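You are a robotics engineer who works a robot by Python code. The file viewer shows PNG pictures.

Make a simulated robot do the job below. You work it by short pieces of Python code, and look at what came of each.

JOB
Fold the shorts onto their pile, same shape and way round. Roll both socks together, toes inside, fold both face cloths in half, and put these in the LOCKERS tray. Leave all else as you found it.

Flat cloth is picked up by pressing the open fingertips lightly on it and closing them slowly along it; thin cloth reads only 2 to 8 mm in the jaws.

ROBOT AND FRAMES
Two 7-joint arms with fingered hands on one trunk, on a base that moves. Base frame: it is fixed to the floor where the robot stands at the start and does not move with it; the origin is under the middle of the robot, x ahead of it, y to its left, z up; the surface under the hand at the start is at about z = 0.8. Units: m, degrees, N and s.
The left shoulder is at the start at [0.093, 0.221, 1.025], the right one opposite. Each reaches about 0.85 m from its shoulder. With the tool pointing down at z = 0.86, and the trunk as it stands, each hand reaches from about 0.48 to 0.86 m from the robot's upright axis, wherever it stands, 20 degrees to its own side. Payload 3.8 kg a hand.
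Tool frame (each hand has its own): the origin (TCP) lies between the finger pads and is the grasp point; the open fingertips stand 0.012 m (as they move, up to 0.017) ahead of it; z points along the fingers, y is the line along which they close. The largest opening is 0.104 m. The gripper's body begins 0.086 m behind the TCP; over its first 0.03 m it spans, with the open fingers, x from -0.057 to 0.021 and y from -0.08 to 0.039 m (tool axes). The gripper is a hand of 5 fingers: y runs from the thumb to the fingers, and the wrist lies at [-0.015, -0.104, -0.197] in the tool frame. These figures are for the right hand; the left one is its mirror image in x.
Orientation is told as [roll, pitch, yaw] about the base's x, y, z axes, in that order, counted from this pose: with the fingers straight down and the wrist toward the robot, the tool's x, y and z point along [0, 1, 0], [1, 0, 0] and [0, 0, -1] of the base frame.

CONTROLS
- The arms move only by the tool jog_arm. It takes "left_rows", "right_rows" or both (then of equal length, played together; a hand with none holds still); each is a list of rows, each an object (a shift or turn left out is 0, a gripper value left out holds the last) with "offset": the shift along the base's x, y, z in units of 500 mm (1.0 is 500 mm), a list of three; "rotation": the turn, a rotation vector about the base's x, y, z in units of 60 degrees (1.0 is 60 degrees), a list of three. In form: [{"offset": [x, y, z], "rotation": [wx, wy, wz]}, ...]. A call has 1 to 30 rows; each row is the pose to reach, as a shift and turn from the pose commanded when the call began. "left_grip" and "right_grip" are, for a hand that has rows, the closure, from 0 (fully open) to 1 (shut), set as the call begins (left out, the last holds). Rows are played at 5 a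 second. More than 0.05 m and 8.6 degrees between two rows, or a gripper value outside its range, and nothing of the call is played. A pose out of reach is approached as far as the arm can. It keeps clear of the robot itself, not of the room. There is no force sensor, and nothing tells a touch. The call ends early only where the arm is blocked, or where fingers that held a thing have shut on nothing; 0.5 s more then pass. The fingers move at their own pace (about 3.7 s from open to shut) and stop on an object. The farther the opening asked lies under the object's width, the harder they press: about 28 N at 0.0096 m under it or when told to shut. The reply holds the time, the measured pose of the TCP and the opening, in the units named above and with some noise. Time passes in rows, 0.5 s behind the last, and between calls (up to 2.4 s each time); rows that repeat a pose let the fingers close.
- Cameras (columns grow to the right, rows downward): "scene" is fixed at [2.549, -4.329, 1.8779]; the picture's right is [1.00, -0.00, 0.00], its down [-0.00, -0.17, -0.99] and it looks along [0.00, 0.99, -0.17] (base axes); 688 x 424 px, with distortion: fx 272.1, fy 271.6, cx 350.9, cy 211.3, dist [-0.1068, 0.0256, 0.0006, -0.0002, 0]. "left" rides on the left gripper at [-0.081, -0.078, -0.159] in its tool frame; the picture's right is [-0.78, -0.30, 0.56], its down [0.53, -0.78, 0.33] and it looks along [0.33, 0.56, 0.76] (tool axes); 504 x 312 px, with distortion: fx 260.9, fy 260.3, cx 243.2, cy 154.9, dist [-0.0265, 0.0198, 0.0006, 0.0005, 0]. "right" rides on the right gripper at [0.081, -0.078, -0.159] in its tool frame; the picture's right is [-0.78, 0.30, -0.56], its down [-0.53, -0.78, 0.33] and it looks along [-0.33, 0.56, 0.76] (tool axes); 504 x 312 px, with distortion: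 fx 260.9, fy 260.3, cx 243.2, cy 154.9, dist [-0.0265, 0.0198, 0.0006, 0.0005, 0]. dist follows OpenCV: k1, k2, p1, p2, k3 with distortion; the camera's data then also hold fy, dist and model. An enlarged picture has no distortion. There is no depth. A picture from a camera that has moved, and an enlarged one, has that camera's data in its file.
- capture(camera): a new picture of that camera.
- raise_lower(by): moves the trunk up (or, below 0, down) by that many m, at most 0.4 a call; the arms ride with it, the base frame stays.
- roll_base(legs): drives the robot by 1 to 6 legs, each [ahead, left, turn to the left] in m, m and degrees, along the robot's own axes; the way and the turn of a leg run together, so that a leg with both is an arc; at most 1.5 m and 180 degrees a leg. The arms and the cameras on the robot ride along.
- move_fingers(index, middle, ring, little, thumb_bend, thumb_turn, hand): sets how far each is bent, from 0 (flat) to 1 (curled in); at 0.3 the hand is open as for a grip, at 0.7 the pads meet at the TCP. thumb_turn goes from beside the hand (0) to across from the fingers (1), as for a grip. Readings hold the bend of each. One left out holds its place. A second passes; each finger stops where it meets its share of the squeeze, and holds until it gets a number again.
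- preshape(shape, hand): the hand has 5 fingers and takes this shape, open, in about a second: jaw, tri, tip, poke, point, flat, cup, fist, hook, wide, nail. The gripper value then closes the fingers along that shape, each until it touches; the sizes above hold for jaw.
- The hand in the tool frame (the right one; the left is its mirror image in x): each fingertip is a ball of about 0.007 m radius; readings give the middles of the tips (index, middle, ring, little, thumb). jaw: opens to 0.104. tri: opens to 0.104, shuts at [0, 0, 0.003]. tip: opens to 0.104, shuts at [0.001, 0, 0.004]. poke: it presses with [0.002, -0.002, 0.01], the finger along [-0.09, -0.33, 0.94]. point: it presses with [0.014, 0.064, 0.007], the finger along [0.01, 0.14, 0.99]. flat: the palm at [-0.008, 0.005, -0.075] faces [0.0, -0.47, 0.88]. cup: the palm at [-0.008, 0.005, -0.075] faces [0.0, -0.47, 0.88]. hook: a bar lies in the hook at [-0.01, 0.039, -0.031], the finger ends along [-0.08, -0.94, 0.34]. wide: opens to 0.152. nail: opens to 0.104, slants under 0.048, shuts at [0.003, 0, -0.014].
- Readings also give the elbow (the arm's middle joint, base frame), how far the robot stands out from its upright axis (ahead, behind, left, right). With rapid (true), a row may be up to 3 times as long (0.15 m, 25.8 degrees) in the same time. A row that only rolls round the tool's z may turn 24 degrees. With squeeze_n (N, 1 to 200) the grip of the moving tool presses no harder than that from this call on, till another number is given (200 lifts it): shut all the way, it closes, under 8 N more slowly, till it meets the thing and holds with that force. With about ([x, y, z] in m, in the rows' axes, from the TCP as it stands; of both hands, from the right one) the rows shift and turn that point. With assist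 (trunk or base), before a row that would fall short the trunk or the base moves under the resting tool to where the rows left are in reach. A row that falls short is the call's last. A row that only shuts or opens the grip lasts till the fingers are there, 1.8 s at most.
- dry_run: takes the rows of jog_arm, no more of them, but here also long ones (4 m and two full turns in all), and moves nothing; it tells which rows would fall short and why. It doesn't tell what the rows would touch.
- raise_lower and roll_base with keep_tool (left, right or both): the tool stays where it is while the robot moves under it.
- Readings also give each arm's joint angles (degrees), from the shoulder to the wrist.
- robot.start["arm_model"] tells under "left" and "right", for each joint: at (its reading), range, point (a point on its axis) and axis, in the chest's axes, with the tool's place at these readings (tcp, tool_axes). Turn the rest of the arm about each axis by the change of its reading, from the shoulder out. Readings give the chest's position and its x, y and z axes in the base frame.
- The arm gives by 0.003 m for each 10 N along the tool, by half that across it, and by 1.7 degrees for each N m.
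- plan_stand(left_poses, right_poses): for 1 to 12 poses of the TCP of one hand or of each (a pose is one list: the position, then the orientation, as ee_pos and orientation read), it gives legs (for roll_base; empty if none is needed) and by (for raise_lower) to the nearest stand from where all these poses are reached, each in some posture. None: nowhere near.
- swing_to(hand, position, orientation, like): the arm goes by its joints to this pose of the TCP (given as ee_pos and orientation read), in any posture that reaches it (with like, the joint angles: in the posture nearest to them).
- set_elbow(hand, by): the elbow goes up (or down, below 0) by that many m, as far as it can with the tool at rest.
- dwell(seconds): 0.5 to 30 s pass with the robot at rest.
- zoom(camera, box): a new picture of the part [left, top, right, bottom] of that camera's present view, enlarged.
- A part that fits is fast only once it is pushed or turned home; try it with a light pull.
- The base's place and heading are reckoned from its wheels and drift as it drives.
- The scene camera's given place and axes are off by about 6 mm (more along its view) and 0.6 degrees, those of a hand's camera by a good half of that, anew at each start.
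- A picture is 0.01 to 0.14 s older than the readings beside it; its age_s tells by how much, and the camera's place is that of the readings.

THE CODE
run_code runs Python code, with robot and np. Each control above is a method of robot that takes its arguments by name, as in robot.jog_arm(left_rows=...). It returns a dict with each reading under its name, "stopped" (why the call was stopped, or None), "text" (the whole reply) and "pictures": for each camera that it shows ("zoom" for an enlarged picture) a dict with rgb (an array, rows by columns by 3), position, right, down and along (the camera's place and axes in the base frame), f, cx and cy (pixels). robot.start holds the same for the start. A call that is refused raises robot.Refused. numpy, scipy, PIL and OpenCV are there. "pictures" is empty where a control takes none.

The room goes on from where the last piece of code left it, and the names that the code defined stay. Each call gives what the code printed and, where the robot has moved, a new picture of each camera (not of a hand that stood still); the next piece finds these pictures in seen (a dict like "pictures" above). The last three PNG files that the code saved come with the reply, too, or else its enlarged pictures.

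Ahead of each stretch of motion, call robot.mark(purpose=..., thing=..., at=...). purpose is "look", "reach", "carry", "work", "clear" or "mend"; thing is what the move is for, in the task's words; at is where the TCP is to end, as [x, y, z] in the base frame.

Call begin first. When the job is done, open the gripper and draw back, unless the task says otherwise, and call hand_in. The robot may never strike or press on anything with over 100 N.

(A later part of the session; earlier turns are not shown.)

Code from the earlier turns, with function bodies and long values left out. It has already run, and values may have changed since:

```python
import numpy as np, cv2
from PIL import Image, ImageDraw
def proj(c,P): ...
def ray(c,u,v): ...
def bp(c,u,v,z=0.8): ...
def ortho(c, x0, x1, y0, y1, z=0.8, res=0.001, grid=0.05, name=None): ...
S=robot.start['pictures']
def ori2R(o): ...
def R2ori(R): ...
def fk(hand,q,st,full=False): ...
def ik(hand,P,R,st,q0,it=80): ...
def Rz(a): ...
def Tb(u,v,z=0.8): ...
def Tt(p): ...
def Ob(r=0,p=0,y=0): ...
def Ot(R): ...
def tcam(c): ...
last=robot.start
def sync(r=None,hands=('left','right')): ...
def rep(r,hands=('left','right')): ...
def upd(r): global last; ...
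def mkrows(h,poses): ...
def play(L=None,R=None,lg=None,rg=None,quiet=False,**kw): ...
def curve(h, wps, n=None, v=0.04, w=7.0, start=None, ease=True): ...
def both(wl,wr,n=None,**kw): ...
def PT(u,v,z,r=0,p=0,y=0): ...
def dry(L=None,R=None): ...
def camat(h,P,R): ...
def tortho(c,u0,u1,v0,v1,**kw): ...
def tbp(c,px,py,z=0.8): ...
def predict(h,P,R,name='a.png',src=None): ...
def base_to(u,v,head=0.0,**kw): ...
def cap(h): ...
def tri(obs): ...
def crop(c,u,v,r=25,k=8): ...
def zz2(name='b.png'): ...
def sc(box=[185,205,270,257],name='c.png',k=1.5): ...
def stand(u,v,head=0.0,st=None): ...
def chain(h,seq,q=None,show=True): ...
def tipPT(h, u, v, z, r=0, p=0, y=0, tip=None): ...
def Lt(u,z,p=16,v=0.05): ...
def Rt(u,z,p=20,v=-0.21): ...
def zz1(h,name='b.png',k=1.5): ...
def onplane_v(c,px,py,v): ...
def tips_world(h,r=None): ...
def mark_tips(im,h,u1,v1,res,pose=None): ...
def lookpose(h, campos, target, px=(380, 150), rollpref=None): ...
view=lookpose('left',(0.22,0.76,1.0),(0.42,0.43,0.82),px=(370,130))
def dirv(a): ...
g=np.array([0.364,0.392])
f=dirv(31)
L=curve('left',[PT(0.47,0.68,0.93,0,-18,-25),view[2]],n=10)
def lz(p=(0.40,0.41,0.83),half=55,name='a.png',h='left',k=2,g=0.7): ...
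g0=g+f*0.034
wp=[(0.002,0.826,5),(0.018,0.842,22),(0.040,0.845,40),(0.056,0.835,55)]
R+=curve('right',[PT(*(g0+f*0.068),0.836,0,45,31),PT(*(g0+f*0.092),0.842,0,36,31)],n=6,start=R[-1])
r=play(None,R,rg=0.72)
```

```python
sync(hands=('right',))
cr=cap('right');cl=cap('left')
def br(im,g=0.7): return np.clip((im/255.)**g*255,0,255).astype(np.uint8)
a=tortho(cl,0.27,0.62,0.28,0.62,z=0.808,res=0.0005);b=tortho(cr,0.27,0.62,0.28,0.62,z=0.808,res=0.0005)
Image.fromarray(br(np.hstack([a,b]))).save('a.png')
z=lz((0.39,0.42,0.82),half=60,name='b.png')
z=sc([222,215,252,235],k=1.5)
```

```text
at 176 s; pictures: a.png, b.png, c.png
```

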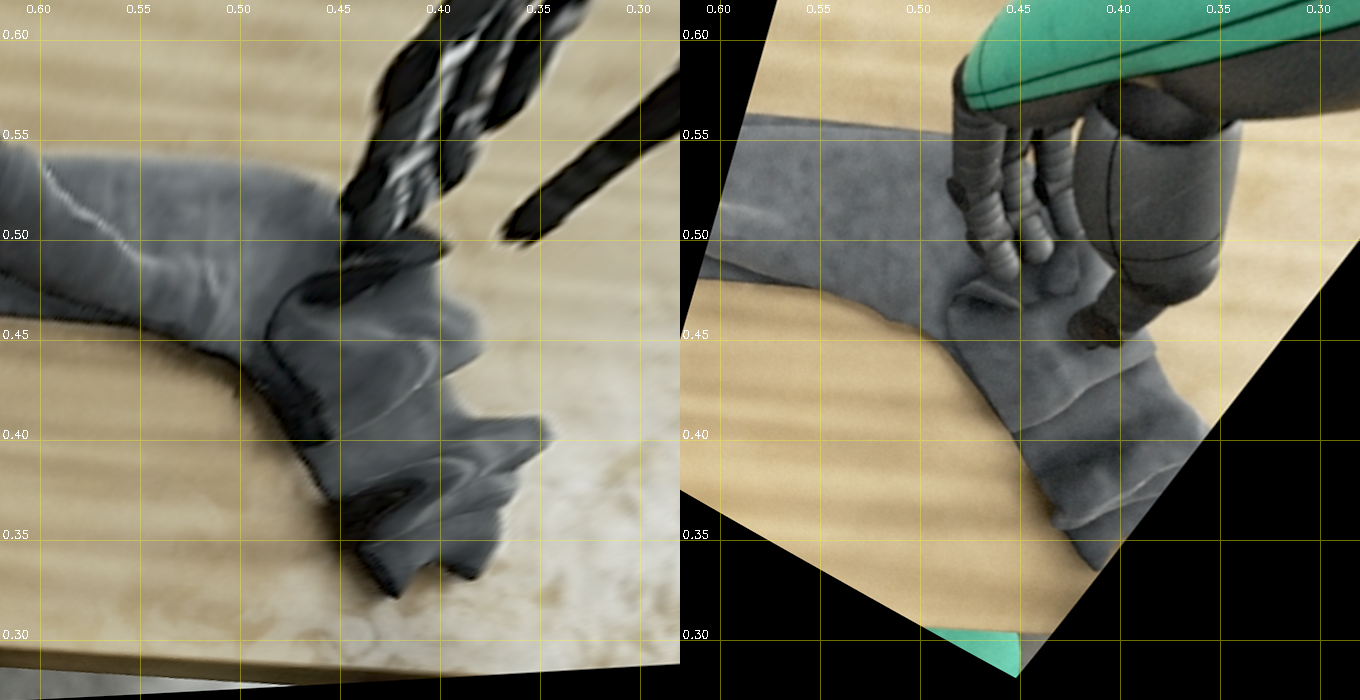

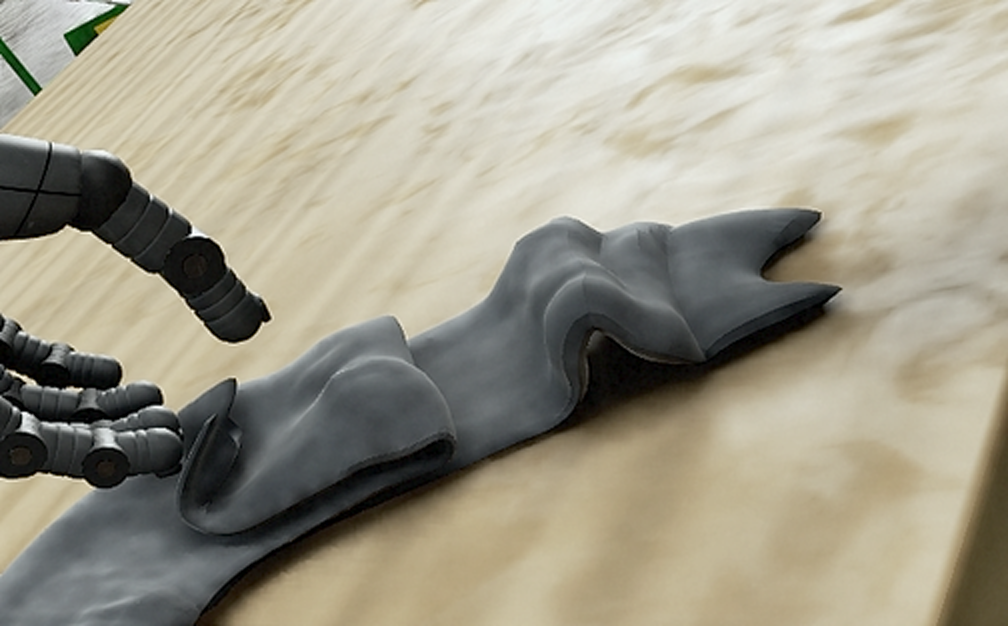

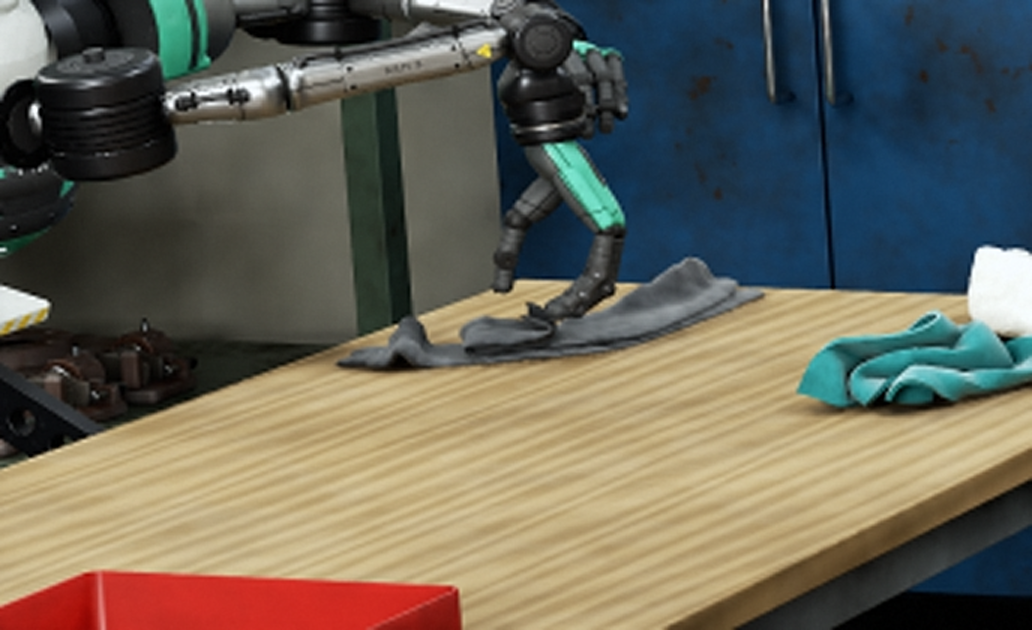

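```python
o=np.array([0.422,0.421]);lat=dirv(121)
def SP(s,z_,p=0,l=0.0,y=31): return PT(*(o+f*s+lat*l),z_,0,p,y)
robot.mark(purpose='mend',thing='socks',at=SP(-0.035,0.835)[0].tolist())
R=curve('right',[SP(0.062,0.845,12,0.006),SP(0.061,0.821,3,0.006)],v=0.012)
r=play(None,R,rg=0.68)
lz((0.44,0.44,0.83),name='a.png')
r=play(None,[R[-1]]*7,rg=1.0)
print(r['right_fingertips'])
lz((0.44,0.44,0.83),name='b.png')
```

```text
t=177.7 stop=None
  right uvz=[0.4708 0.4576 0.8211] ori=[ 0.   3.1 30.8] w=0.0350 d=[-0.4  0.   0.1] q=[100  31 -81  88  70 -64  27]
  base uv=[-0.164  0.498] head=-0.6 chest=[-0.111  0.5    1.036]
t=181.3 stop=None
  right uvz=[0.4708 0.4575 0.8212] ori=[ 0.   3.2 30.8] w=0.0000 d=[-0.4 -0.1  0.2] q=[100  31 -81  88  70 -64  27]
  base uv=[-0.164  0.498] head=-0.6 chest=[-0.111  0.5    1.036]
[[0.0059, 0.0038, 0.0037], [-0.0133, -0.0008, 0.0041], [-0.0277, -0.0004, -0.0003], [-0.043, 0.0015, -0.0123], [-0.0004, -0.0078, 0.0036]]
at 181 s; pictures: scene, right, a.png, b.png
```

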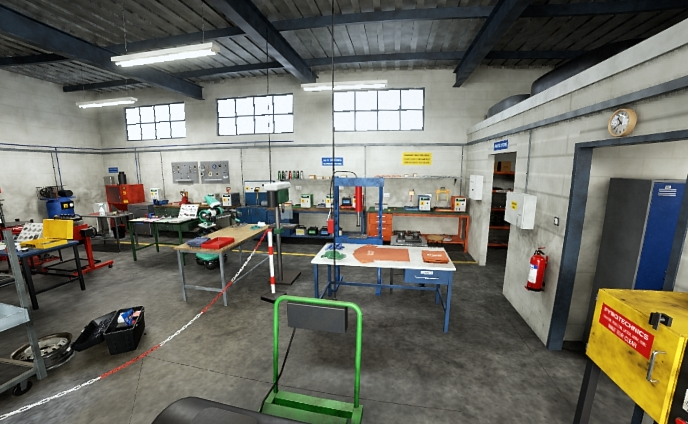

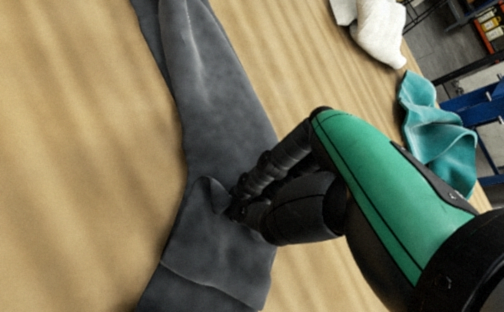

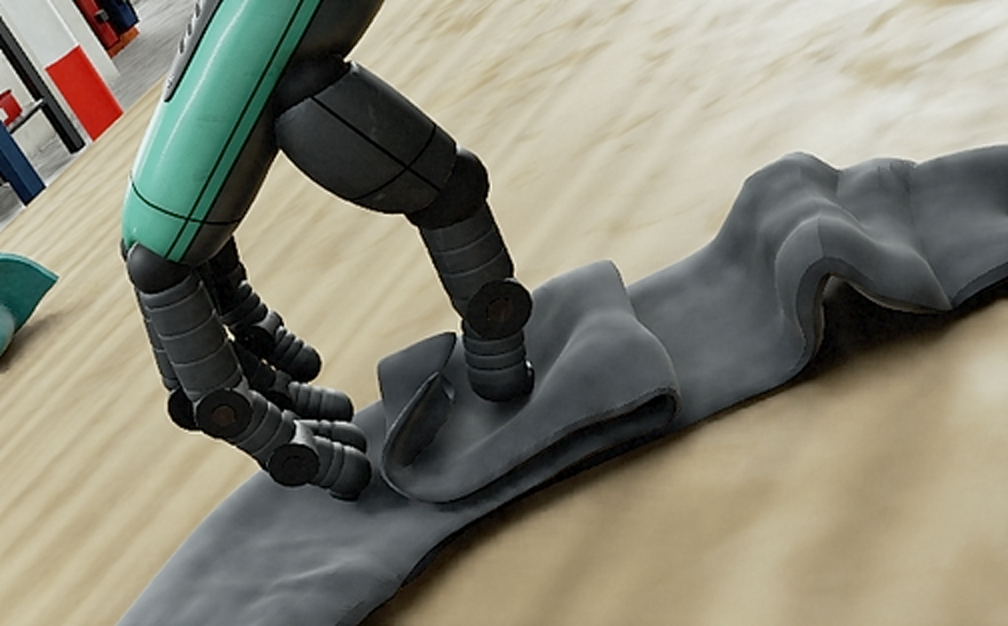

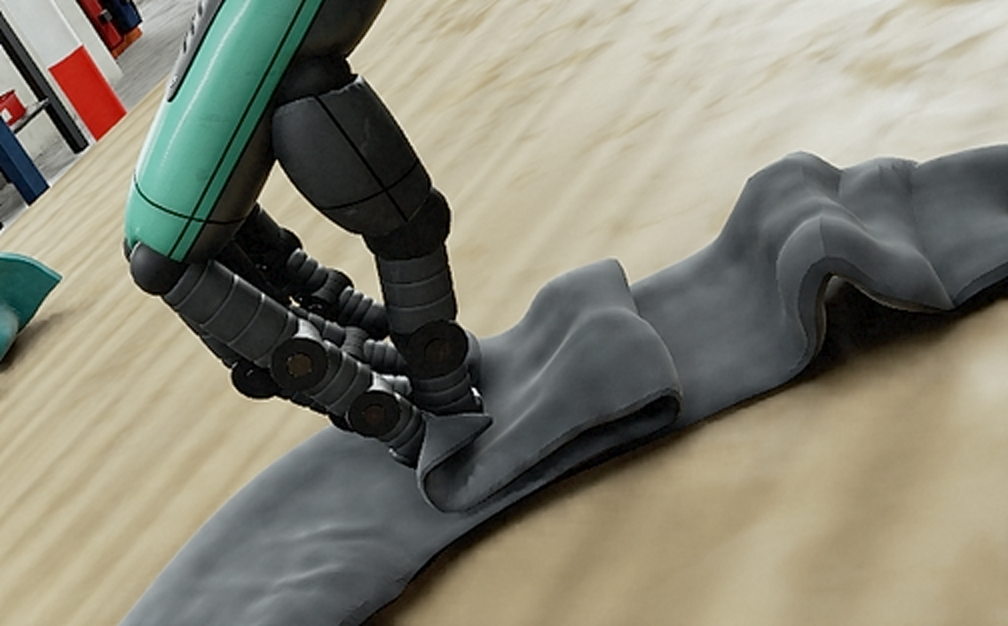

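```python
R=curve('right',[SP(0.048,0.843,0,0.006),SP(0.008,0.858,-4,0.006),SP(-0.042,0.84,-8,0.006)],v=0.012)
r=play(None,R)
lz((0.41,0.42,0.83),name='b.png')
```

```text
t=184.7 stop=None
  right uvz=[0.3835 0.405  0.8399] ori=[-0.1 -8.  30.6] w=0.0000 d=[ 0.6  0.5 -0.1] q=[ 96  56 -79 121  59 -58  39]
  base uv=[-0.164  0.498] head=-0.6 chest=[-0.111  0.5    1.036]
at 185 s; pictures: scene, right, b.png
```

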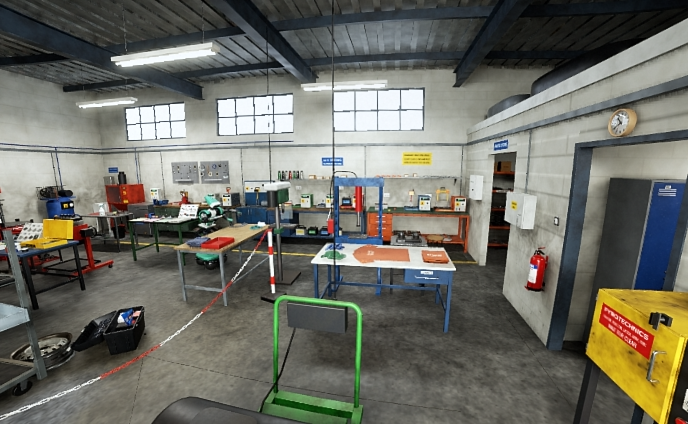

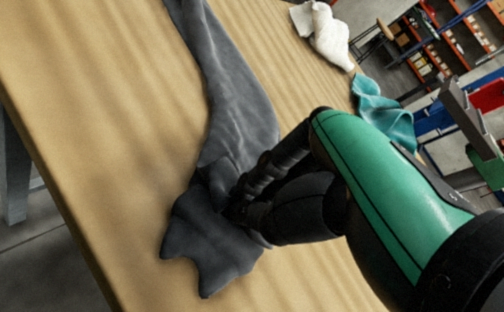

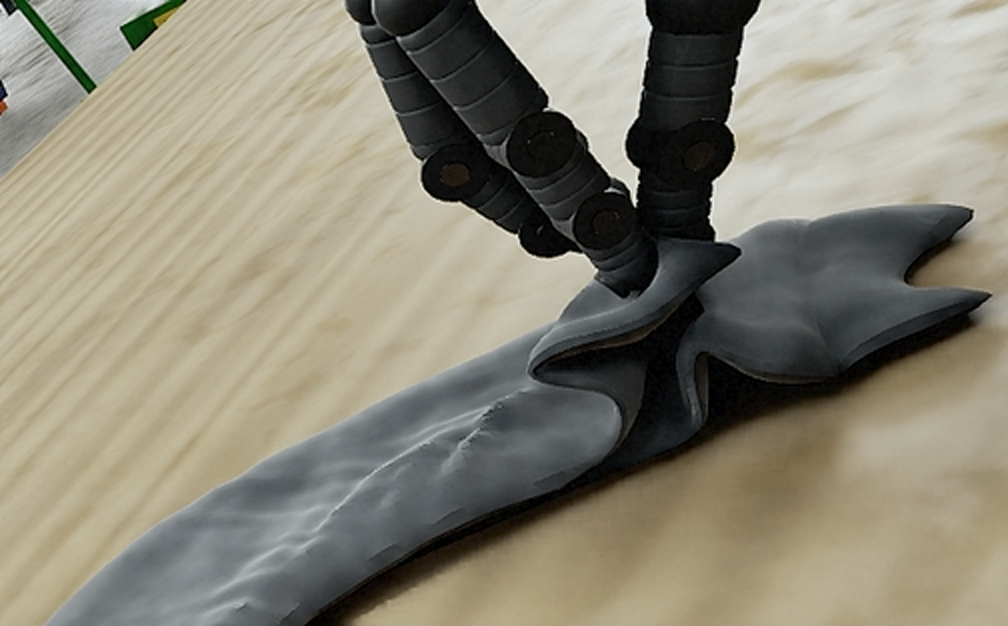

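```python
R=curve('right',[SP(-0.066,0.836,-8,0.005),SP(-0.082,0.826,-8,0.004)],v=0.01)
r=play(None,R,quiet=True)
r=play(None,[R[-1]]*5+curve('right',[SP(-0.078,0.85,-5,0.004)],n=3),rg=0.45)
lz((0.39,0.41,0.83),name='b.png')
cr=cap('right')
b=tortho(cr,0.27,0.57,0.28,0.62,z=0.808,res=0.0005);mark_tips(b,'right',0.57,0.62,0.0005);Image.fromarray(br(b)).save('a.png')
```

```text
t=189.2 stop=None
  right uvz=[0.3534 0.3844 0.85  ] ori=[-0.  -4.7 30.6] w=0.0574 d=[0.4 0.2 0. ] q=[ 99  62 -79 126  65 -61  38]
  base uv=[-0.164  0.498] head=-0.6 chest=[-0.11   0.5    1.035]
at 189 s; pictures: scene, right, b.png, a.png
```

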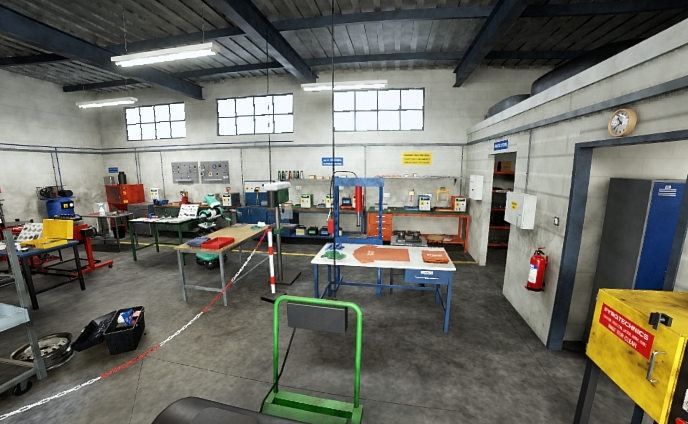

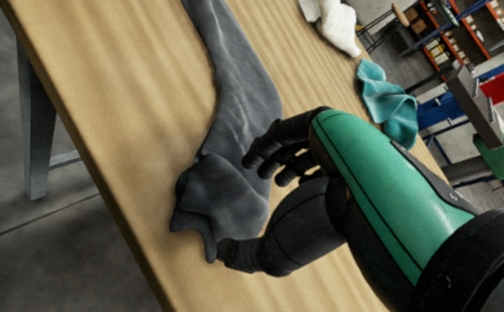

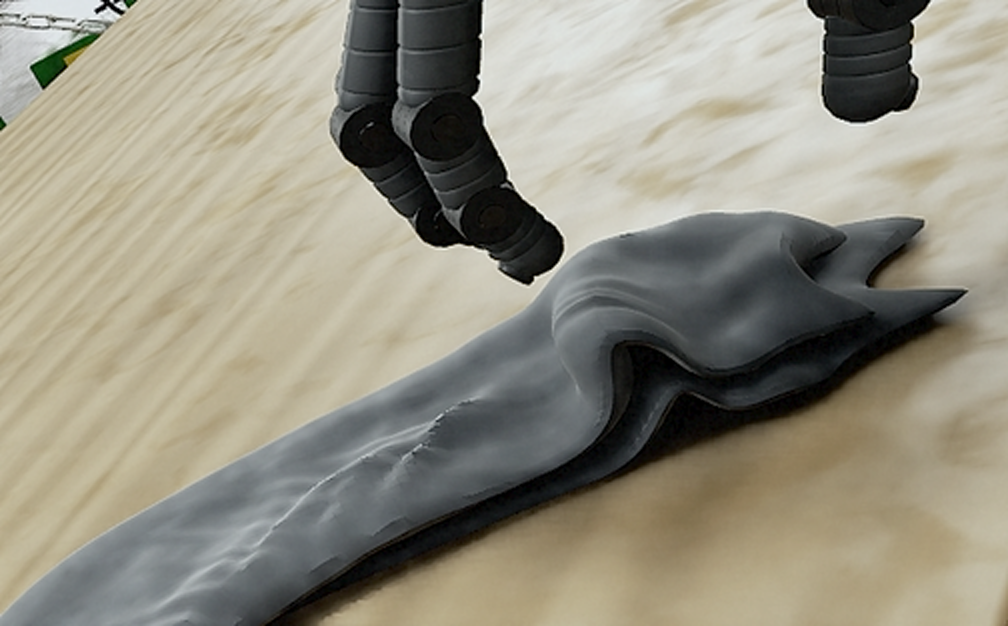

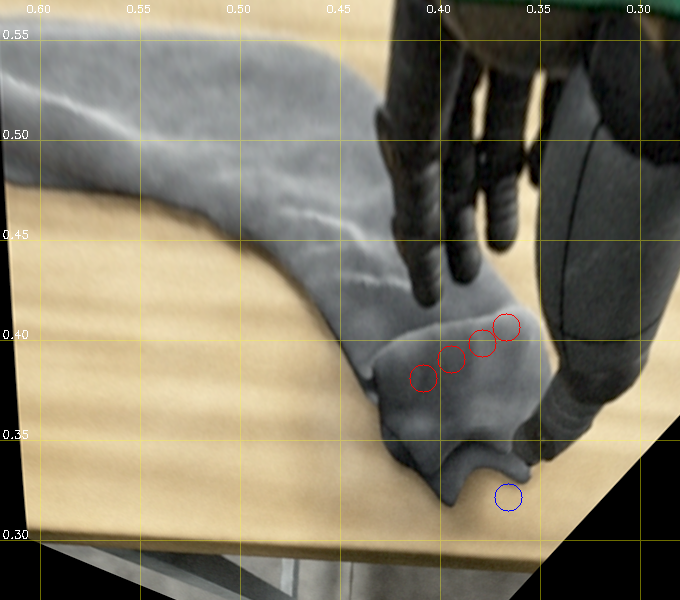

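```python
def feas(h,pose,s,seeds):
    best=None
    for q0 in seeds:
        q,e=ik(h,pose[0],pose[1],s,q0,60)
        if best is None or e<best[1]:best=(q,e)
        if e<2e-3:break
    return best
seedL=[[88,45,-42,112,106,-93,-23],[80,40,-45,90,120,-80,-80],[60,60,-30,90,140,-90,-100]]
for b in [(-0.164,0.498,-0.6),(-0.1,0.45,-0.6),(-0.1,0.6,-20),(-0.05,0.75,-35)]:
    s1=stand(*b);print(b)
    for (u,v,y) in [(0.35,0.385,-149),(0.45,0.44,-149),(0.51,0.49,-120),(0.52,0.56,-94),(0.53,0.66,-94)]:
        s=''
        for p in (40,20,0,-25,-45):
            q,e=feas('left',PT(u,v,0.83,0,p,y),s1,seedL)
            s+='  %d:%s'%(p,('ok(%d,%d,%d)'%(q[3],q[4],q[5])) if e<2e-3 else 'X%.0f'%(e*1000))
        print('   ',(u,v,y),s)
```

```text
(-0.164, 0.498, -0.6)
    (0.35, 0.385, -149)   40:ok(72,77,-100)  20:ok(62,89,-100)  0:ok(46,99,-104)  -25:X11  -45:X35
    (0.45, 0.44, -149)   40:ok(53,75,-97)  20:ok(24,86,-102)  0:X32  -25:X71  -45:X98
    (0.51, 0.49, -120)   40:X10  20:X17  0:X31  -25:X51  -45:X77
    (0.52, 0.56, -94)   40:X11  20:ok(22,81,-91)  0:ok(31,91,-88)  -25:ok(24,106,-89)  -45:X11
    (0.53, 0.66, -94)   40:ok(22,70,-96)  20:ok(27,80,-94)  0:ok(18,91,-94)  -25:X16  -45:X33
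(-0.1, 0.45, -0.6)
    (0.35, 0.385, -149)   40:ok(96,79,-103)  20:ok(89,90,-102)  0:ok(79,102,-103)  -25:ok(63,116,-107)  -45:ok(47,130,-113)
    (0.45, 0.44, -149)   40:ok(84,76,-102)  20:ok(70,88,-105)  0:ok(51,99,-110)  -25:X14  -45:X49
    (0.51, 0.49, -120)   40:ok(65,74,-101)  20:ok(59,85,-99)  0:ok(49,97,-100)  -25:ok(22,110,-107)  -45:X20
    (0.52, 0.56, -94)   40:ok(63,73,-102)  20:ok(67,83,-95)  0:ok(68,94,-89)  -25:ok(63,111,-85)  -45:ok(55,124,-87)
    (0.53, 0.66, -94)   40:ok(67,72,-103)  20:ok(66,83,-98)  0:ok(61,96,-95)  -25:ok(49,113,-96)  -45:ok(32,124,-102)
(-0.1, 0.6, -20)
    (0.35, 0.385, -149)   40:ok(84,78,-103)  20:ok(82,88,-98)  0:ok(77,99,-95)  -25:ok(67,113,-96)  -45:ok(56,125,-100)
    (0.45, 0.44, -149)   40:ok(79,75,-103)  20:ok(71,87,-102)  0:ok(60,99,-103)  -25:ok(36,112,-110)  -45:X13
    (0.51, 0.49, -120)   40:ok(66,74,-102)  20:ok(68,84,-97)  0:ok(66,95,-92)  -25:ok(59,112,-90)  -45:ok(48,124,-94)
    (0.52, 0.56, -94)   40:ok(71,74,-104)  20:ok(81,81,-93)  0:ok(86,91,-81)  -25:ok(87,111,-67)  -45:ok(83,128,-64)
    (0.53, 0.66, -94)   40:ok(82,74,-106)  20:ok(86,84,-95)  0:ok(87,99,-84)  -25:ok(84,122,-73)  -45:ok(77,138,-74)
(-0.05, 0.75, -35)
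    (0.35, 0.385, -149)   40:ok(64,77,-100)  20:ok(69,85,-94)  0:ok(71,94,-88)  -25:ok(66,109,-85)  -45:ok(59,121,-86)
    (0.45, 0.44, -149)   40:ok(69,75,-102)  20:ok(68,85,-98)  0:ok(63,97,-95)  -25:ok(51,112,-96)  -45:ok(36,123,-102)
    (0.51, 0.49, -120)   40:ok(64,74,-102)  20:ok(73,81,-94)  0:ok(77,91,-84)  -25:ok(77,109,-75)  -45:ok(72,124,-73)
    (0.52, 0.56, -94)   40:ok(75,75,-105)  20:ok(90,79,-91)  0:ok(100,85,-73)  -25:ok(105,103,-48)  -45:ok(103,126,-39)
    (0.53, 0.66, -94)   40:ok(92,77,-107)  20:ok(102,84,-91)  0:ok(107,97,-70)  -25:ok(108,135,-42)  -45:ok(104,161,-43)
at 189 s; pictures: none, as the robot has not moved
```

```python
s1=stand(-0.10,0.62,-22)
seedR=[last['right_joint angles'],[109,38,-65,64,113,-96,-57],[77,58,-55,71,145,-84,-85]]
for cp in [(0.50,0.14,0.97),(0.44,0.12,0.97),(0.38,0.12,0.97),(0.46,0.18,0.95)]:
    print(cp)
    for i,(P,R) in enumerate(lookpose('right',cp,(0.42,0.43,0.82),px=(130,130))):
        if Tt(P)[2]<0.87: continue
        q,e=feas('right',(P,R),s1,seedR[:2])
        if e<2e-3: print('  ',i,np.round(Tt(P),3),np.round(Ot(R)),np.round(q))
for (u,v,y) in [(0.35,0.385,-149),(0.45,0.44,-149),(0.51,0.49,-120),(0.52,0.56,-94),(0.53,0.66,-94)]:
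    s=''
    for p in (30,0,-25,-45):
        q,e=feas('left',PT(u,v,0.83,0,p,y),s1,seedL)
        s+='  %d:%s'%(p,('ok(%d,%d,%d)'%(q[3],q[4],q[5])) if e<2e-3 else 'X%.0f'%(e*1000))
    print('   ',(u,v,y),s)
```

```text
(0.5, 0.14, 0.97)
   0 [0.372 0.267 0.896] [-125.   89.  163.] [ 105.   29.  -91.   39.  139. -113.   69.]
   1 [0.373 0.278 0.916] [ -92.   76. -171.] [ 111.   29. -102.   42.  149. -113.   85.]
   23 [0.377 0.257 0.875] [87. 78. 22.] [ 102.   24.  -90.   29.  136. -113.   50.]
(0.44, 0.12, 0.97)
   0 [0.341 0.275 0.905] [-106.   84.  169.] [  96.   48.  -76.   69.  136. -101.   93.]
   1 [0.346 0.285 0.925] [-93.  71. 175.] [  98.   47.  -75.   70.  138. -103.  111.]
   2 [0.357 0.295 0.944] [-87.  58. 173.] [ 100.   44.  -74.   67.  140. -106.  129.]
   3 [0.373 0.303 0.959] [-83.  44. 170.] [ 106.   41.  -82.   63.  147. -106.  143.]
   23 [0.341 0.265 0.884] [95. 82. 16.] [ 95.  47. -77.  66. 134. -98.  75.]
(0.38, 0.12, 0.97)
   0 [0.314 0.294 0.912] [-99.  80. 162.] [ 93.  62. -74.  90. 138. -87. 109.]
   1 [0.323 0.303 0.932] [-91.  67. 163.] [ 95.  60. -73.  90. 141. -89. 127.]
   2 [0.337 0.309 0.949] [-86.  53. 161.] [ 97.  56. -72.  87. 143. -91. 144.]
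   3 [0.356 0.314 0.963] [-82.  40. 158.] [ 99.  52. -72.  82. 145. -93. 160.]
   4 [0.377 0.315 0.972] [-77.  27. 154.] [  78.   32.  -29.   76.  120. -110. -170.]
   5 [0.4   0.314 0.976] [-72.  15. 149.] [  93.   38.  -56.   68.  138. -100. -165.]
   6 [0.424 0.31  0.974] [-66.   2. 144.] [  96.   33.  -57.   58.  138. -101. -153.]
   7 [0.445 0.304 0.967] [-58.  -9. 137.] [  98.   27.  -57.   47.  138. -103. -142.]
   8 [0.463 0.296 0.955] [-49. -19. 128.] [ 101.   20.  -59.   32.  137. -105. -132.]
   22 [0.314 0.274 0.87 ] [88. 73.  2.] [ 89.  62. -75.  86. 136. -82.  73.]
   23 [0.311 0.284 0.891] [110.  86.  18.] [ 91.  62. -74.  89. 137. -84.  91.]
(0.46, 0.18, 0.95)
   0 [0.347 0.322 0.878] [ -92.   86. -171.] [ 94.  43. -76.  71. 133. -98.  90.]
   1 [0.35  0.333 0.898] [ -89.   73. -175.] [  96.   42.  -75.   72.  135. -101.  108.]
   2 [0.359 0.344 0.917] [ -85.   60. -179.] [  97.   40.  -74.   71.  137. -103.  126.]
   3 [0.373 0.354 0.932] [-82.  47. 177.] [ 101.   36.  -76.   67.  141. -105.  142.]
   4 [0.392 0.363 0.943] [-77.  34. 173.] [ 109.   32.  -89.   61.  152. -104.  153.]
    (0.35, 0.385, -149)   30:ok(81,82,-100)  0:ok(76,98,-95)  -25:ok(66,113,-95)  -45:ok(54,124,-99)
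    (0.45, 0.44, -149)   30:ok(74,81,-101)  0:ok(58,98,-102)  -25:ok(36,112,-109)  -45:X13
    (0.51, 0.49, -120)   30:ok(67,78,-99)  0:ok(67,95,-91)  -25:ok(60,111,-89)  -45:ok(49,124,-92)
    (0.52, 0.56, -94)   30:ok(76,77,-99)  0:ok(87,91,-80)  -25:ok(89,110,-65)  -45:ok(85,128,-62)
    (0.53, 0.66, -94)   30:ok(85,78,-101)  0:ok(89,99,-82)  -25:ok(86,122,-71)  -45:ok(80,139,-71)
at 189 s; pictures: none, as the robot has not moved
```

```python
for b in [(-0.08,0.52,-14),(-0.08,0.56,-20),(-0.07,0.48,-10)]:
    s1=stand(*b);print(b)
    for (u,v,y) in [(0.35,0.385,-149),(0.45,0.44,-149),(0.51,0.49,-120),(0.53,0.66,-94)]:
        s=''
        for p in (30,0,-25,-45):
            q,e=feas('left',PT(u,v,0.83,0,p,y),s1,seedL)
            s+='  %d:%s'%(p,('ok(%d,%d,%d)'%(q[3],q[4],q[5])) if e<2e-3 else 'X%.0f'%(e*1000))
        print('   ',(u,v,y),s)
    for pose in [(0.46,0.17,0.90,0,-25,80),(0.50,0.17,0.90,0,-25,80),(0.54,0.17,0.90,0,-25,80),(0.50,0.17,0.90,-20,-25,70),(0.54,0.17,0.90,-20,-25,70)]:
        q,e=feas('right',PT(*pose),s1,seedR[:2]);c=tcam(camat('right',*PT(*pose)))
        print('   R',pose,np.round(q),'OK' if e<2e-3 else 'X%.0f'%(e*1000),np.round(c['position'],2),np.round(proj(c,[0.36,0.39,0.82])),np.round(proj(c,[0.52,0.62,0.82])))
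```

```text
(-0.08, 0.52, -14)
    (0.35, 0.385, -149)   30:ok(98,84,-102)  0:ok(90,101,-97)  -25:ok(79,116,-98)  -45:ok(69,127,-101)
    (0.45, 0.44, -149)   30:ok(89,82,-104)  0:ok(72,101,-105)  -25:ok(52,115,-112)  -45:X4
    (0.51, 0.49, -120)   30:ok(79,80,-101)  0:ok(74,98,-95)  -25:ok(64,114,-94)  -45:ok(53,126,-98)
    (0.53, 0.66, -94)   30:ok(88,80,-102)  0:ok(87,102,-87)  -25:ok(80,124,-81)  -45:ok(72,139,-83)
   R (0.46, 0.17, 0.9, 0, -25, 80) [ 95.  45. -66.  58. 136. -90. -79.] OK [0.36 0.05 1.01] [129.  81.] [220.  77.]
   R (0.5, 0.17, 0.9, 0, -25, 80) [100.  33. -66.  38. 133. -95. -84.] OK [0.4  0.05 1.01] [99. 63.] [206.  66.]
   R (0.54, 0.17, 0.9, 0, -25, 80) [103.  25. -65.  24. 130. -97. -89.] X15 [0.44 0.05 1.01] [65. 43.] [190.  56.]
   R (0.5, 0.17, 0.9, -20, -25, 70) [ 90.  58. -64.  82. 131. -56. -79.] OK [0.34 0.1  0.98] [ 15. -34.] [149.  -7.]
   R (0.54, 0.17, 0.9, -20, -25, 70) [ 91.  49. -63.  70. 128. -60. -80.] OK [0.38 0.1  0.98] [-61. -95.] [130. -27.]
(-0.08, 0.56, -20)
    (0.35, 0.385, -149)   30:ok(96,83,-102)  0:ok(90,100,-95)  -25:ok(81,115,-95)  -45:ok(71,127,-97)
    (0.45, 0.44, -149)   30:ok(89,82,-103)  0:ok(74,101,-103)  -25:ok(57,115,-108)  -45:ok(38,137,-113)
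    (0.51, 0.49, -120)   30:ok(81,79,-101)  0:ok(78,98,-92)  -25:ok(70,115,-90)  -45:ok(60,128,-93)
    (0.53, 0.66, -94)   30:ok(93,81,-101)  0:ok(93,104,-82)  -25:ok(88,130,-72)  -45:ok(80,146,-74)
   R (0.46, 0.17, 0.9, 0, -25, 80) [ 101.   29.  -67.   33.  132. -100.  -88.] OK [0.36 0.05 1.01] [129.  81.] [220.  77.]
   R (0.5, 0.17, 0.9, 0, -25, 80) [ 104.   21.  -65.   22.  129. -101.  -91.] X20 [0.4  0.05 1.01] [99. 63.] [206.  66.]
   R (0.54, 0.17, 0.9, 0, -25, 80) [ 104.   19.  -64.   20.  128. -100.  -91.] X50 [0.44 0.05 1.01] [65. 43.] [190.  56.]
   R (0.5, 0.17, 0.9, -20, -25, 70) [ 92.  46. -63.  67. 129. -64. -84.] OK [0.34 0.1  0.98] [ 15. -34.] [149.  -7.]
   R (0.54, 0.17, 0.9, -20, -25, 70) [ 95.  36. -62.  52. 127. -68. -87.] OK [0.38 0.1  0.98] [-61. -95.] [130. -27.]
(-0.07, 0.48, -10)
    (0.35, 0.385, -149)   30:ok(104,85,-103)  0:ok(94,102,-99)  -25:ok(83,117,-100)  -45:ok(72,128,-103)
    (0.45, 0.44, -149)   30:ok(93,83,-104)  0:ok(75,102,-107)  -25:ok(55,118,-113)  -45:X6
    (0.51, 0.49, -120)   30:ok(83,80,-102)  0:ok(75,99,-96)  -25:ok(64,115,-97)  -45:ok(52,127,-101)
    (0.53, 0.66, -94)   30:ok(88,80,-102)  0:ok(84,102,-90)  -25:ok(76,123,-86)  -45:ok(67,137,-88)
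   R (0.46, 0.17, 0.9, 0, -25, 80) [ 92.  56. -66.  75. 138. -81. -75.] OK [0.36 0.05 1.01] [129.  81.] [220.  77.]
   R (0.5, 0.17, 0.9, 0, -25, 80) [ 95.  47. -65.  61. 135. -85. -77.] OK [0.4  0.05 1.01] [99. 63.] [206.  66.]
   R (0.54, 0.17, 0.9, 0, -25, 80) [ 99.  35. -65.  42. 132. -91. -82.] OK [0.44 0.05 1.01] [65. 43.] [190.  56.]
   R (0.5, 0.17, 0.9, -20, -25, 70) [ 89.  67. -67.  94. 131. -49. -74.] OK [0.34 0.1  0.98] [ 15. -34.] [149.  -7.]
   R (0.54, 0.17, 0.9, -20, -25, 70) [ 90.  59. -65.  84. 128. -52. -75.] OK [0.38 0.1  0.98] [-61. -95.] [130. -27.]
at 189 s; pictures: none, as the robot has not moved
```

```python
robot.mark(purpose='reach',thing='socks',at=Tb(0.35,0.385,0.812).tolist())
r=base_to(-0.07,0.49,-10.5)
L,R=both([PT(0.44,0.48,0.95,0,-15,-105),PT(0.37,0.40,0.88,0,0,-149)],[PT(0.46,0.23,0.91,0,-12,45),PT(0.52,0.16,0.89,0,-25,80)])
dry(L,R)
r=play(L,R,lg=0.5,rg=0.9)
cl=cap('left')
a=tortho(cl,0.25,0.57,0.28,0.62,z=0.808,res=0.0005);mark_tips(a,'left',0.57,0.62,0.0005);Image.fromarray(br(a)).save('a.png')
z=lz((0.39,0.41,0.83),half=40,name='b.png',h='right')
```

```text
t=191.2 stop=None
  left uvz=[0.4956 0.5726 0.9228] ori=[ -3.8 -38.6 -59.4] w=0.0726 d=[0. 0. 0.] q=[ 49  86 -33 120 136 -24 -49]
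  right uvz=[0.4188 0.2859 0.8503] ori=[ 0.  -4.8 20.5] w=0.0574 d=[0. 0. 0.] q=[ 99  62 -79 126  65 -61  38]
  base uv=[-0.073  0.489] head=-11.0 chest=[-0.017  0.48   1.035]
every row is in reach
left fingertips at the last pose, as now bent (base frame): [[0.38, 0.333, 0.876], [0.387, 0.318, 0.876], [0.393, 0.302, 0.88], [0.398, 0.289, 0.893], [0.463, 0.362, 0.877]]
right fingertips at the last pose, as now bent (base frame): [[0.542, 0.121, 0.901], [0.558, 0.115, 0.901], [0.574, 0.109, 0.905], [0.587, 0.101, 0.917], [0.527, 0.055, 0.871]]
t=195.0 stop=None
  left uvz=[0.3704 0.4005 0.8799] ori=[ 1.00e-01  2.00e-01 -1.49e+02] w=0.0521 d=[ 0.4  0.5 -0.1] q=[  90   22  -60   91  110 -100  -66]
  right uvz=[0.5202 0.1594 0.8898] ori=[  0.  -25.   79.9] w=0.0084 d=[ 0.2 -0.6 -0.2] q=[ 95  39 -62  46 131 -91 -82]
  base uv=[-0.073  0.489] head=-11.0 chest=[-0.017  0.48   1.036]
at 195 s; pictures: scene, right, left, a.png, b.png
```

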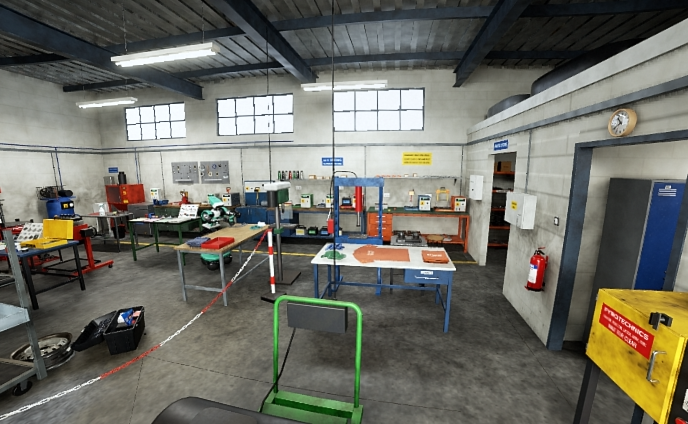

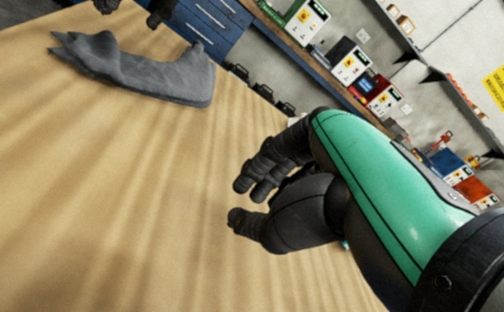

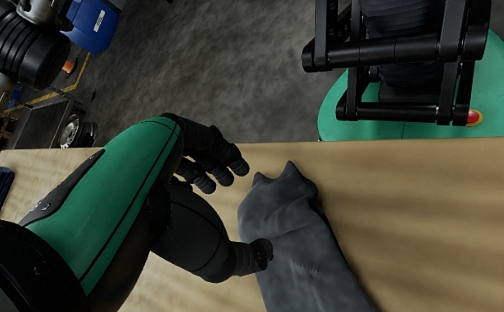

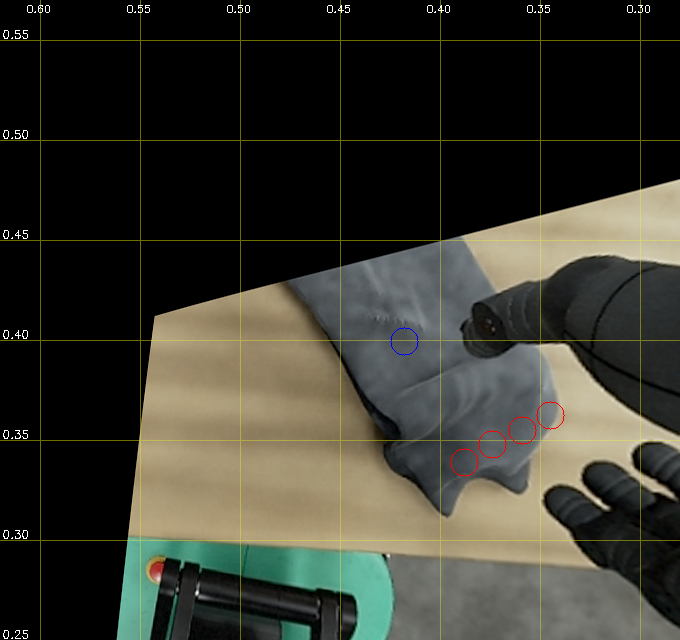

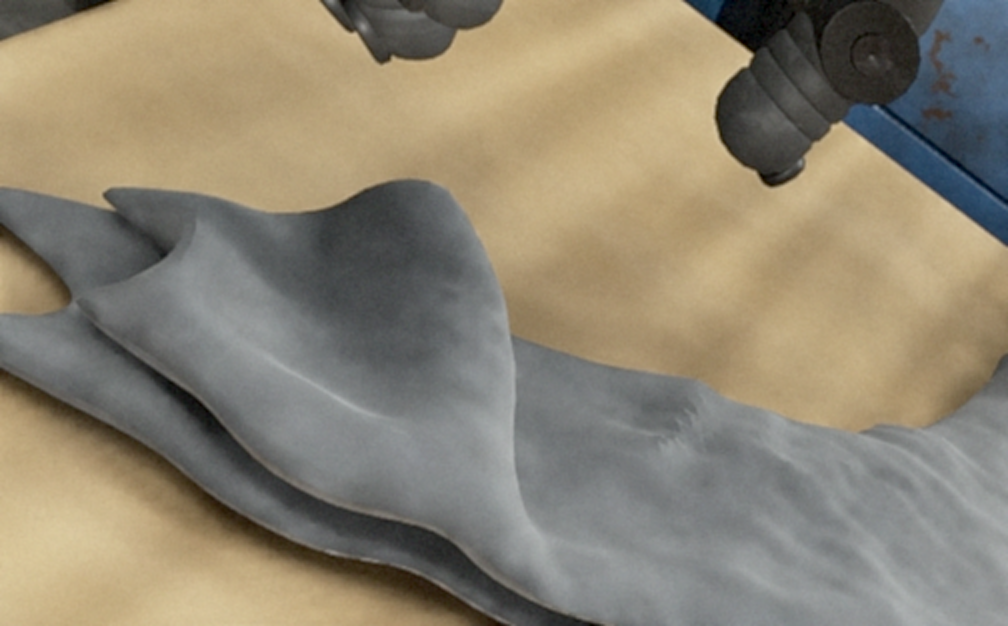

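```python
def view_up(h,p,half_m=0.09,name='b.png',g=0.7,W=1000,H=640):
    # upright, enlarged view of camera h, centred on table point p
    c=cap(h) if h!='scene' else S['scene'];P=Tb(*p);a=P-c['position'];D=np.linalg.norm(a);a/=D
    rt=np.cross(a,[0,0,1.]);rt/=np.linalg.norm(rt);dn=np.cross(a,rt);F=W/2/half_m*D
    xx,yy=np.meshgrid((np.arange(W)-W/2)/F,(np.arange(H)-H/2)/F)
    Q=c['position']+a+xx[...,None]*rt+yy[...,None]*dn
    uv=np.nan_to_num(proj(c,Q),nan=0);hh,ww=c['rgb'].shape[:2]
    box=[int(max(0,uv[...,0].min())),int(max(0,uv[...,1].min())),int(min(ww,uv[...,0].max()+1)),int(min(hh,uv[...,1].max()+1))]
    z=robot.zoom(camera=h,box=box)['pictures']['zoom']
    uv=np.nan_to_num(proj(z,Q),nan=-9).astype(np.float32)
    im=br(cv2.remap(np.ascontiguousarray(z['rgb']),uv[...,0],uv[...,1],cv2.INTER_CUBIC),g)
    if name:Image.fromarray(im).save(name)
    return {'position':c['position'],'right':rt,'down':dn,'along':a,'f':F,'cx':W/2,'cy':H/2,'rgb':im}
def LP(s,z_,p=0,l=0.022,y=-149): return PT(*(o+f*s+lat*l),z_,0,p,y)
L=curve('left',[LP(-0.086,0.824,3.5)],v=0.02)+[LP(-0.086,0.816,3.5),LP(-0.086,0.8118,3.5)]
r=play(L,None)
view_up('right',(0.36,0.395,0.825),name='a.png')
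robot.mark(purpose='work',thing='socks',at=LP(-0.01,0.83)[0].tolist())
L=[LP(-0.086+min(0.025,0.0028*i),0.8112,3.5) for i in range(1,12)]
r=play(L,None,lg=1.0)
print(r['left_fingertips'])
view_up('right',(0.36,0.395,0.825),name='b.png');zz1('left','c.png')
```

```text
t=196.5 stop=None
  left uvz=[0.337  0.3953 0.8136] ori=[-1.00e-01  3.60e+00 -1.49e+02] w=0.0517 d=[ 0.  -0.2  1.8] q=[ 85  25 -66 100 103 -93 -64]
  base uv=[-0.073  0.489] head=-11.0 chest=[-0.017  0.48   1.035]
t=199.1 stop=None
  left uvz=[0.3585 0.4081 0.8129] ori=[   0.     3.7 -149. ] w=0.0000 d=[ 0.1 -0.4  1.7] q=[ 85  26 -65  97 104 -95 -68]
  base uv=[-0.073  0.489] head=-11.0 chest=[-0.017  0.48   1.035]
[[-0.0051, 0.0051, 0.0051], [0.0113, 0.0031, 0.0044], [0.0277, -0.0003, 0.0015], [0.0424, 0.0024, -0.0116], [0.0001, -0.0117, 0.004]]
at 200 s; pictures: scene, left, a.png, b.png, c.png
```

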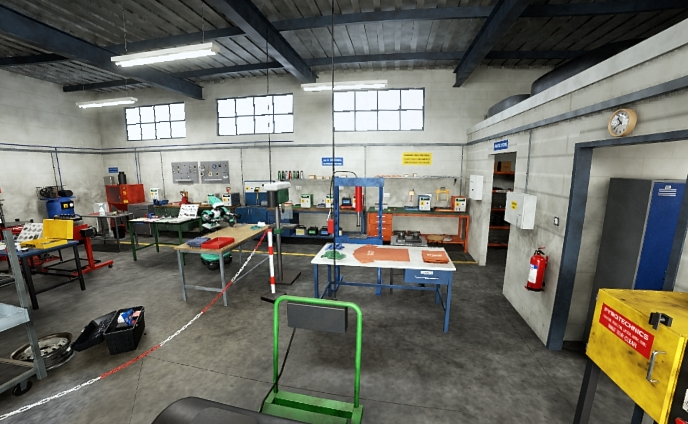

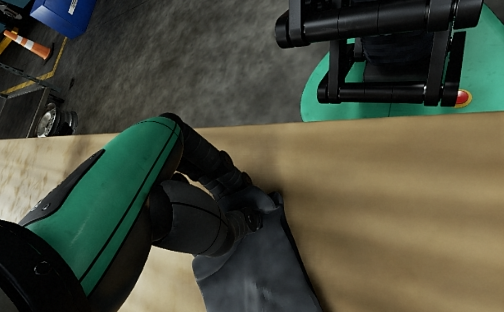

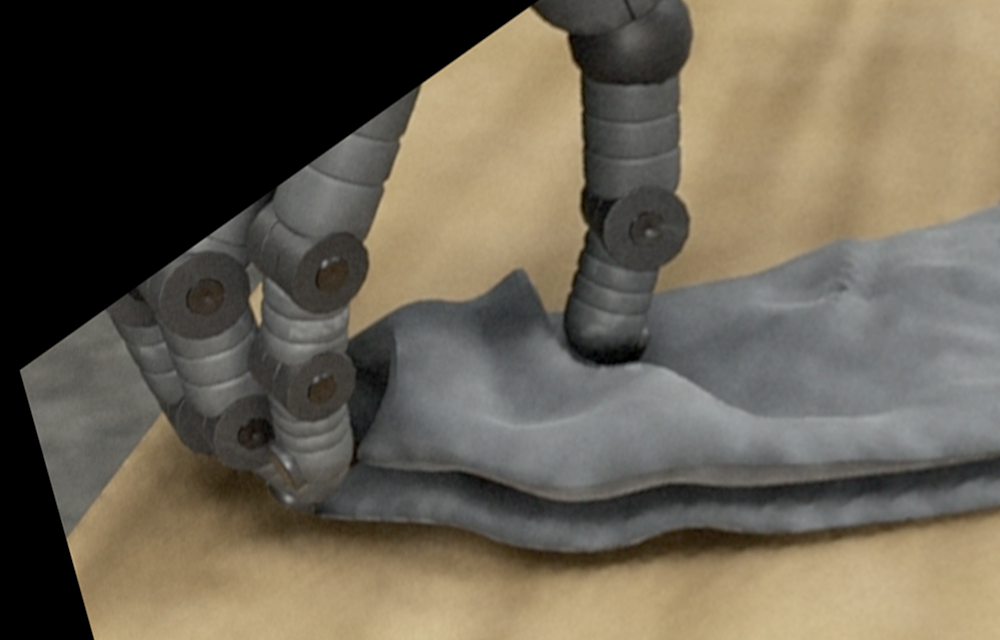

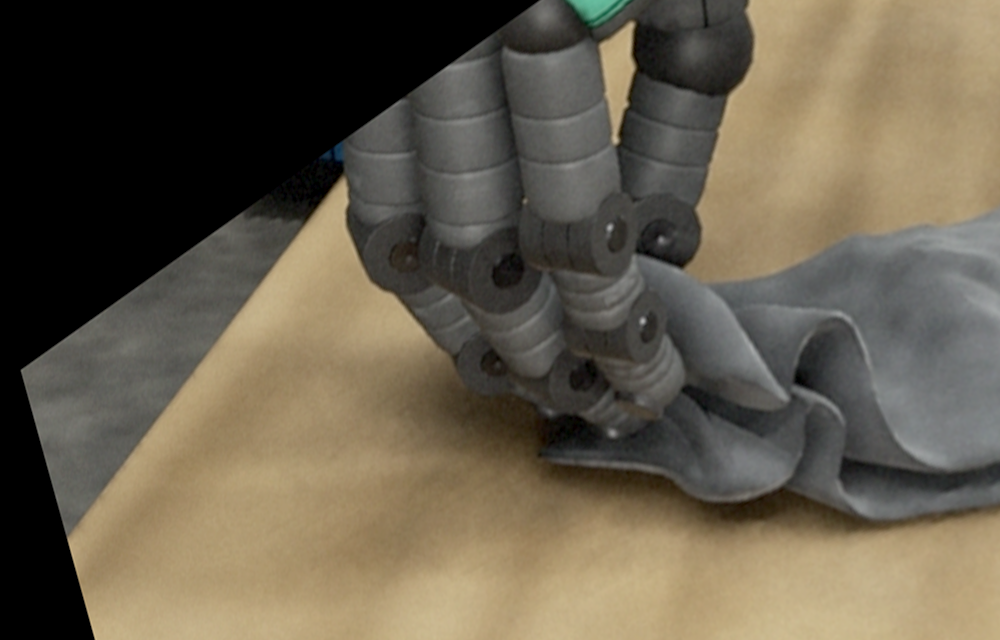

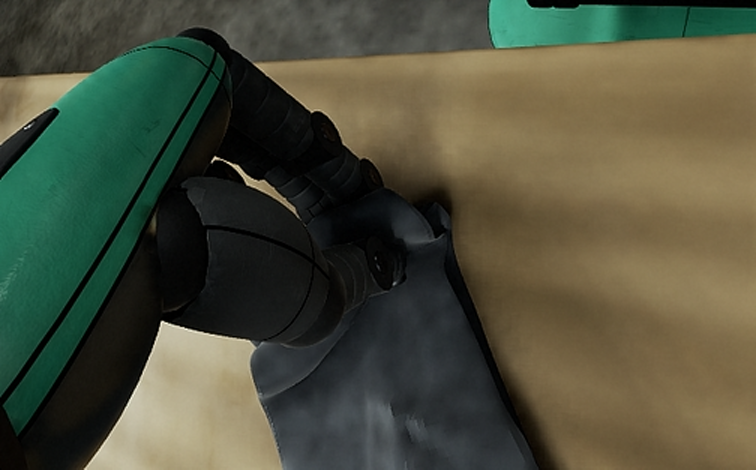

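```python
L=curve('left',[LP(-0.058,0.826,-5),LP(-0.04,0.842,-22)],v=0.01,w=5)
r=play(L,None)
view_up('right',(0.38,0.405,0.825),name='b.png');zz1('left','c.png')
```

```text
t=201.3 stop=None
  left uvz=[0.3771 0.419  0.8425] ori=[   0.3  -22.  -149. ] w=0.0000 d=[ 0.7 -0.3  0.5] q=[  79   26  -56   82  122 -101  -78]
  base uv=[-0.073  0.489] head=-11.0 chest=[-0.017  0.48   1.035]
at 201 s; pictures: scene, left, b.png, c.png
```

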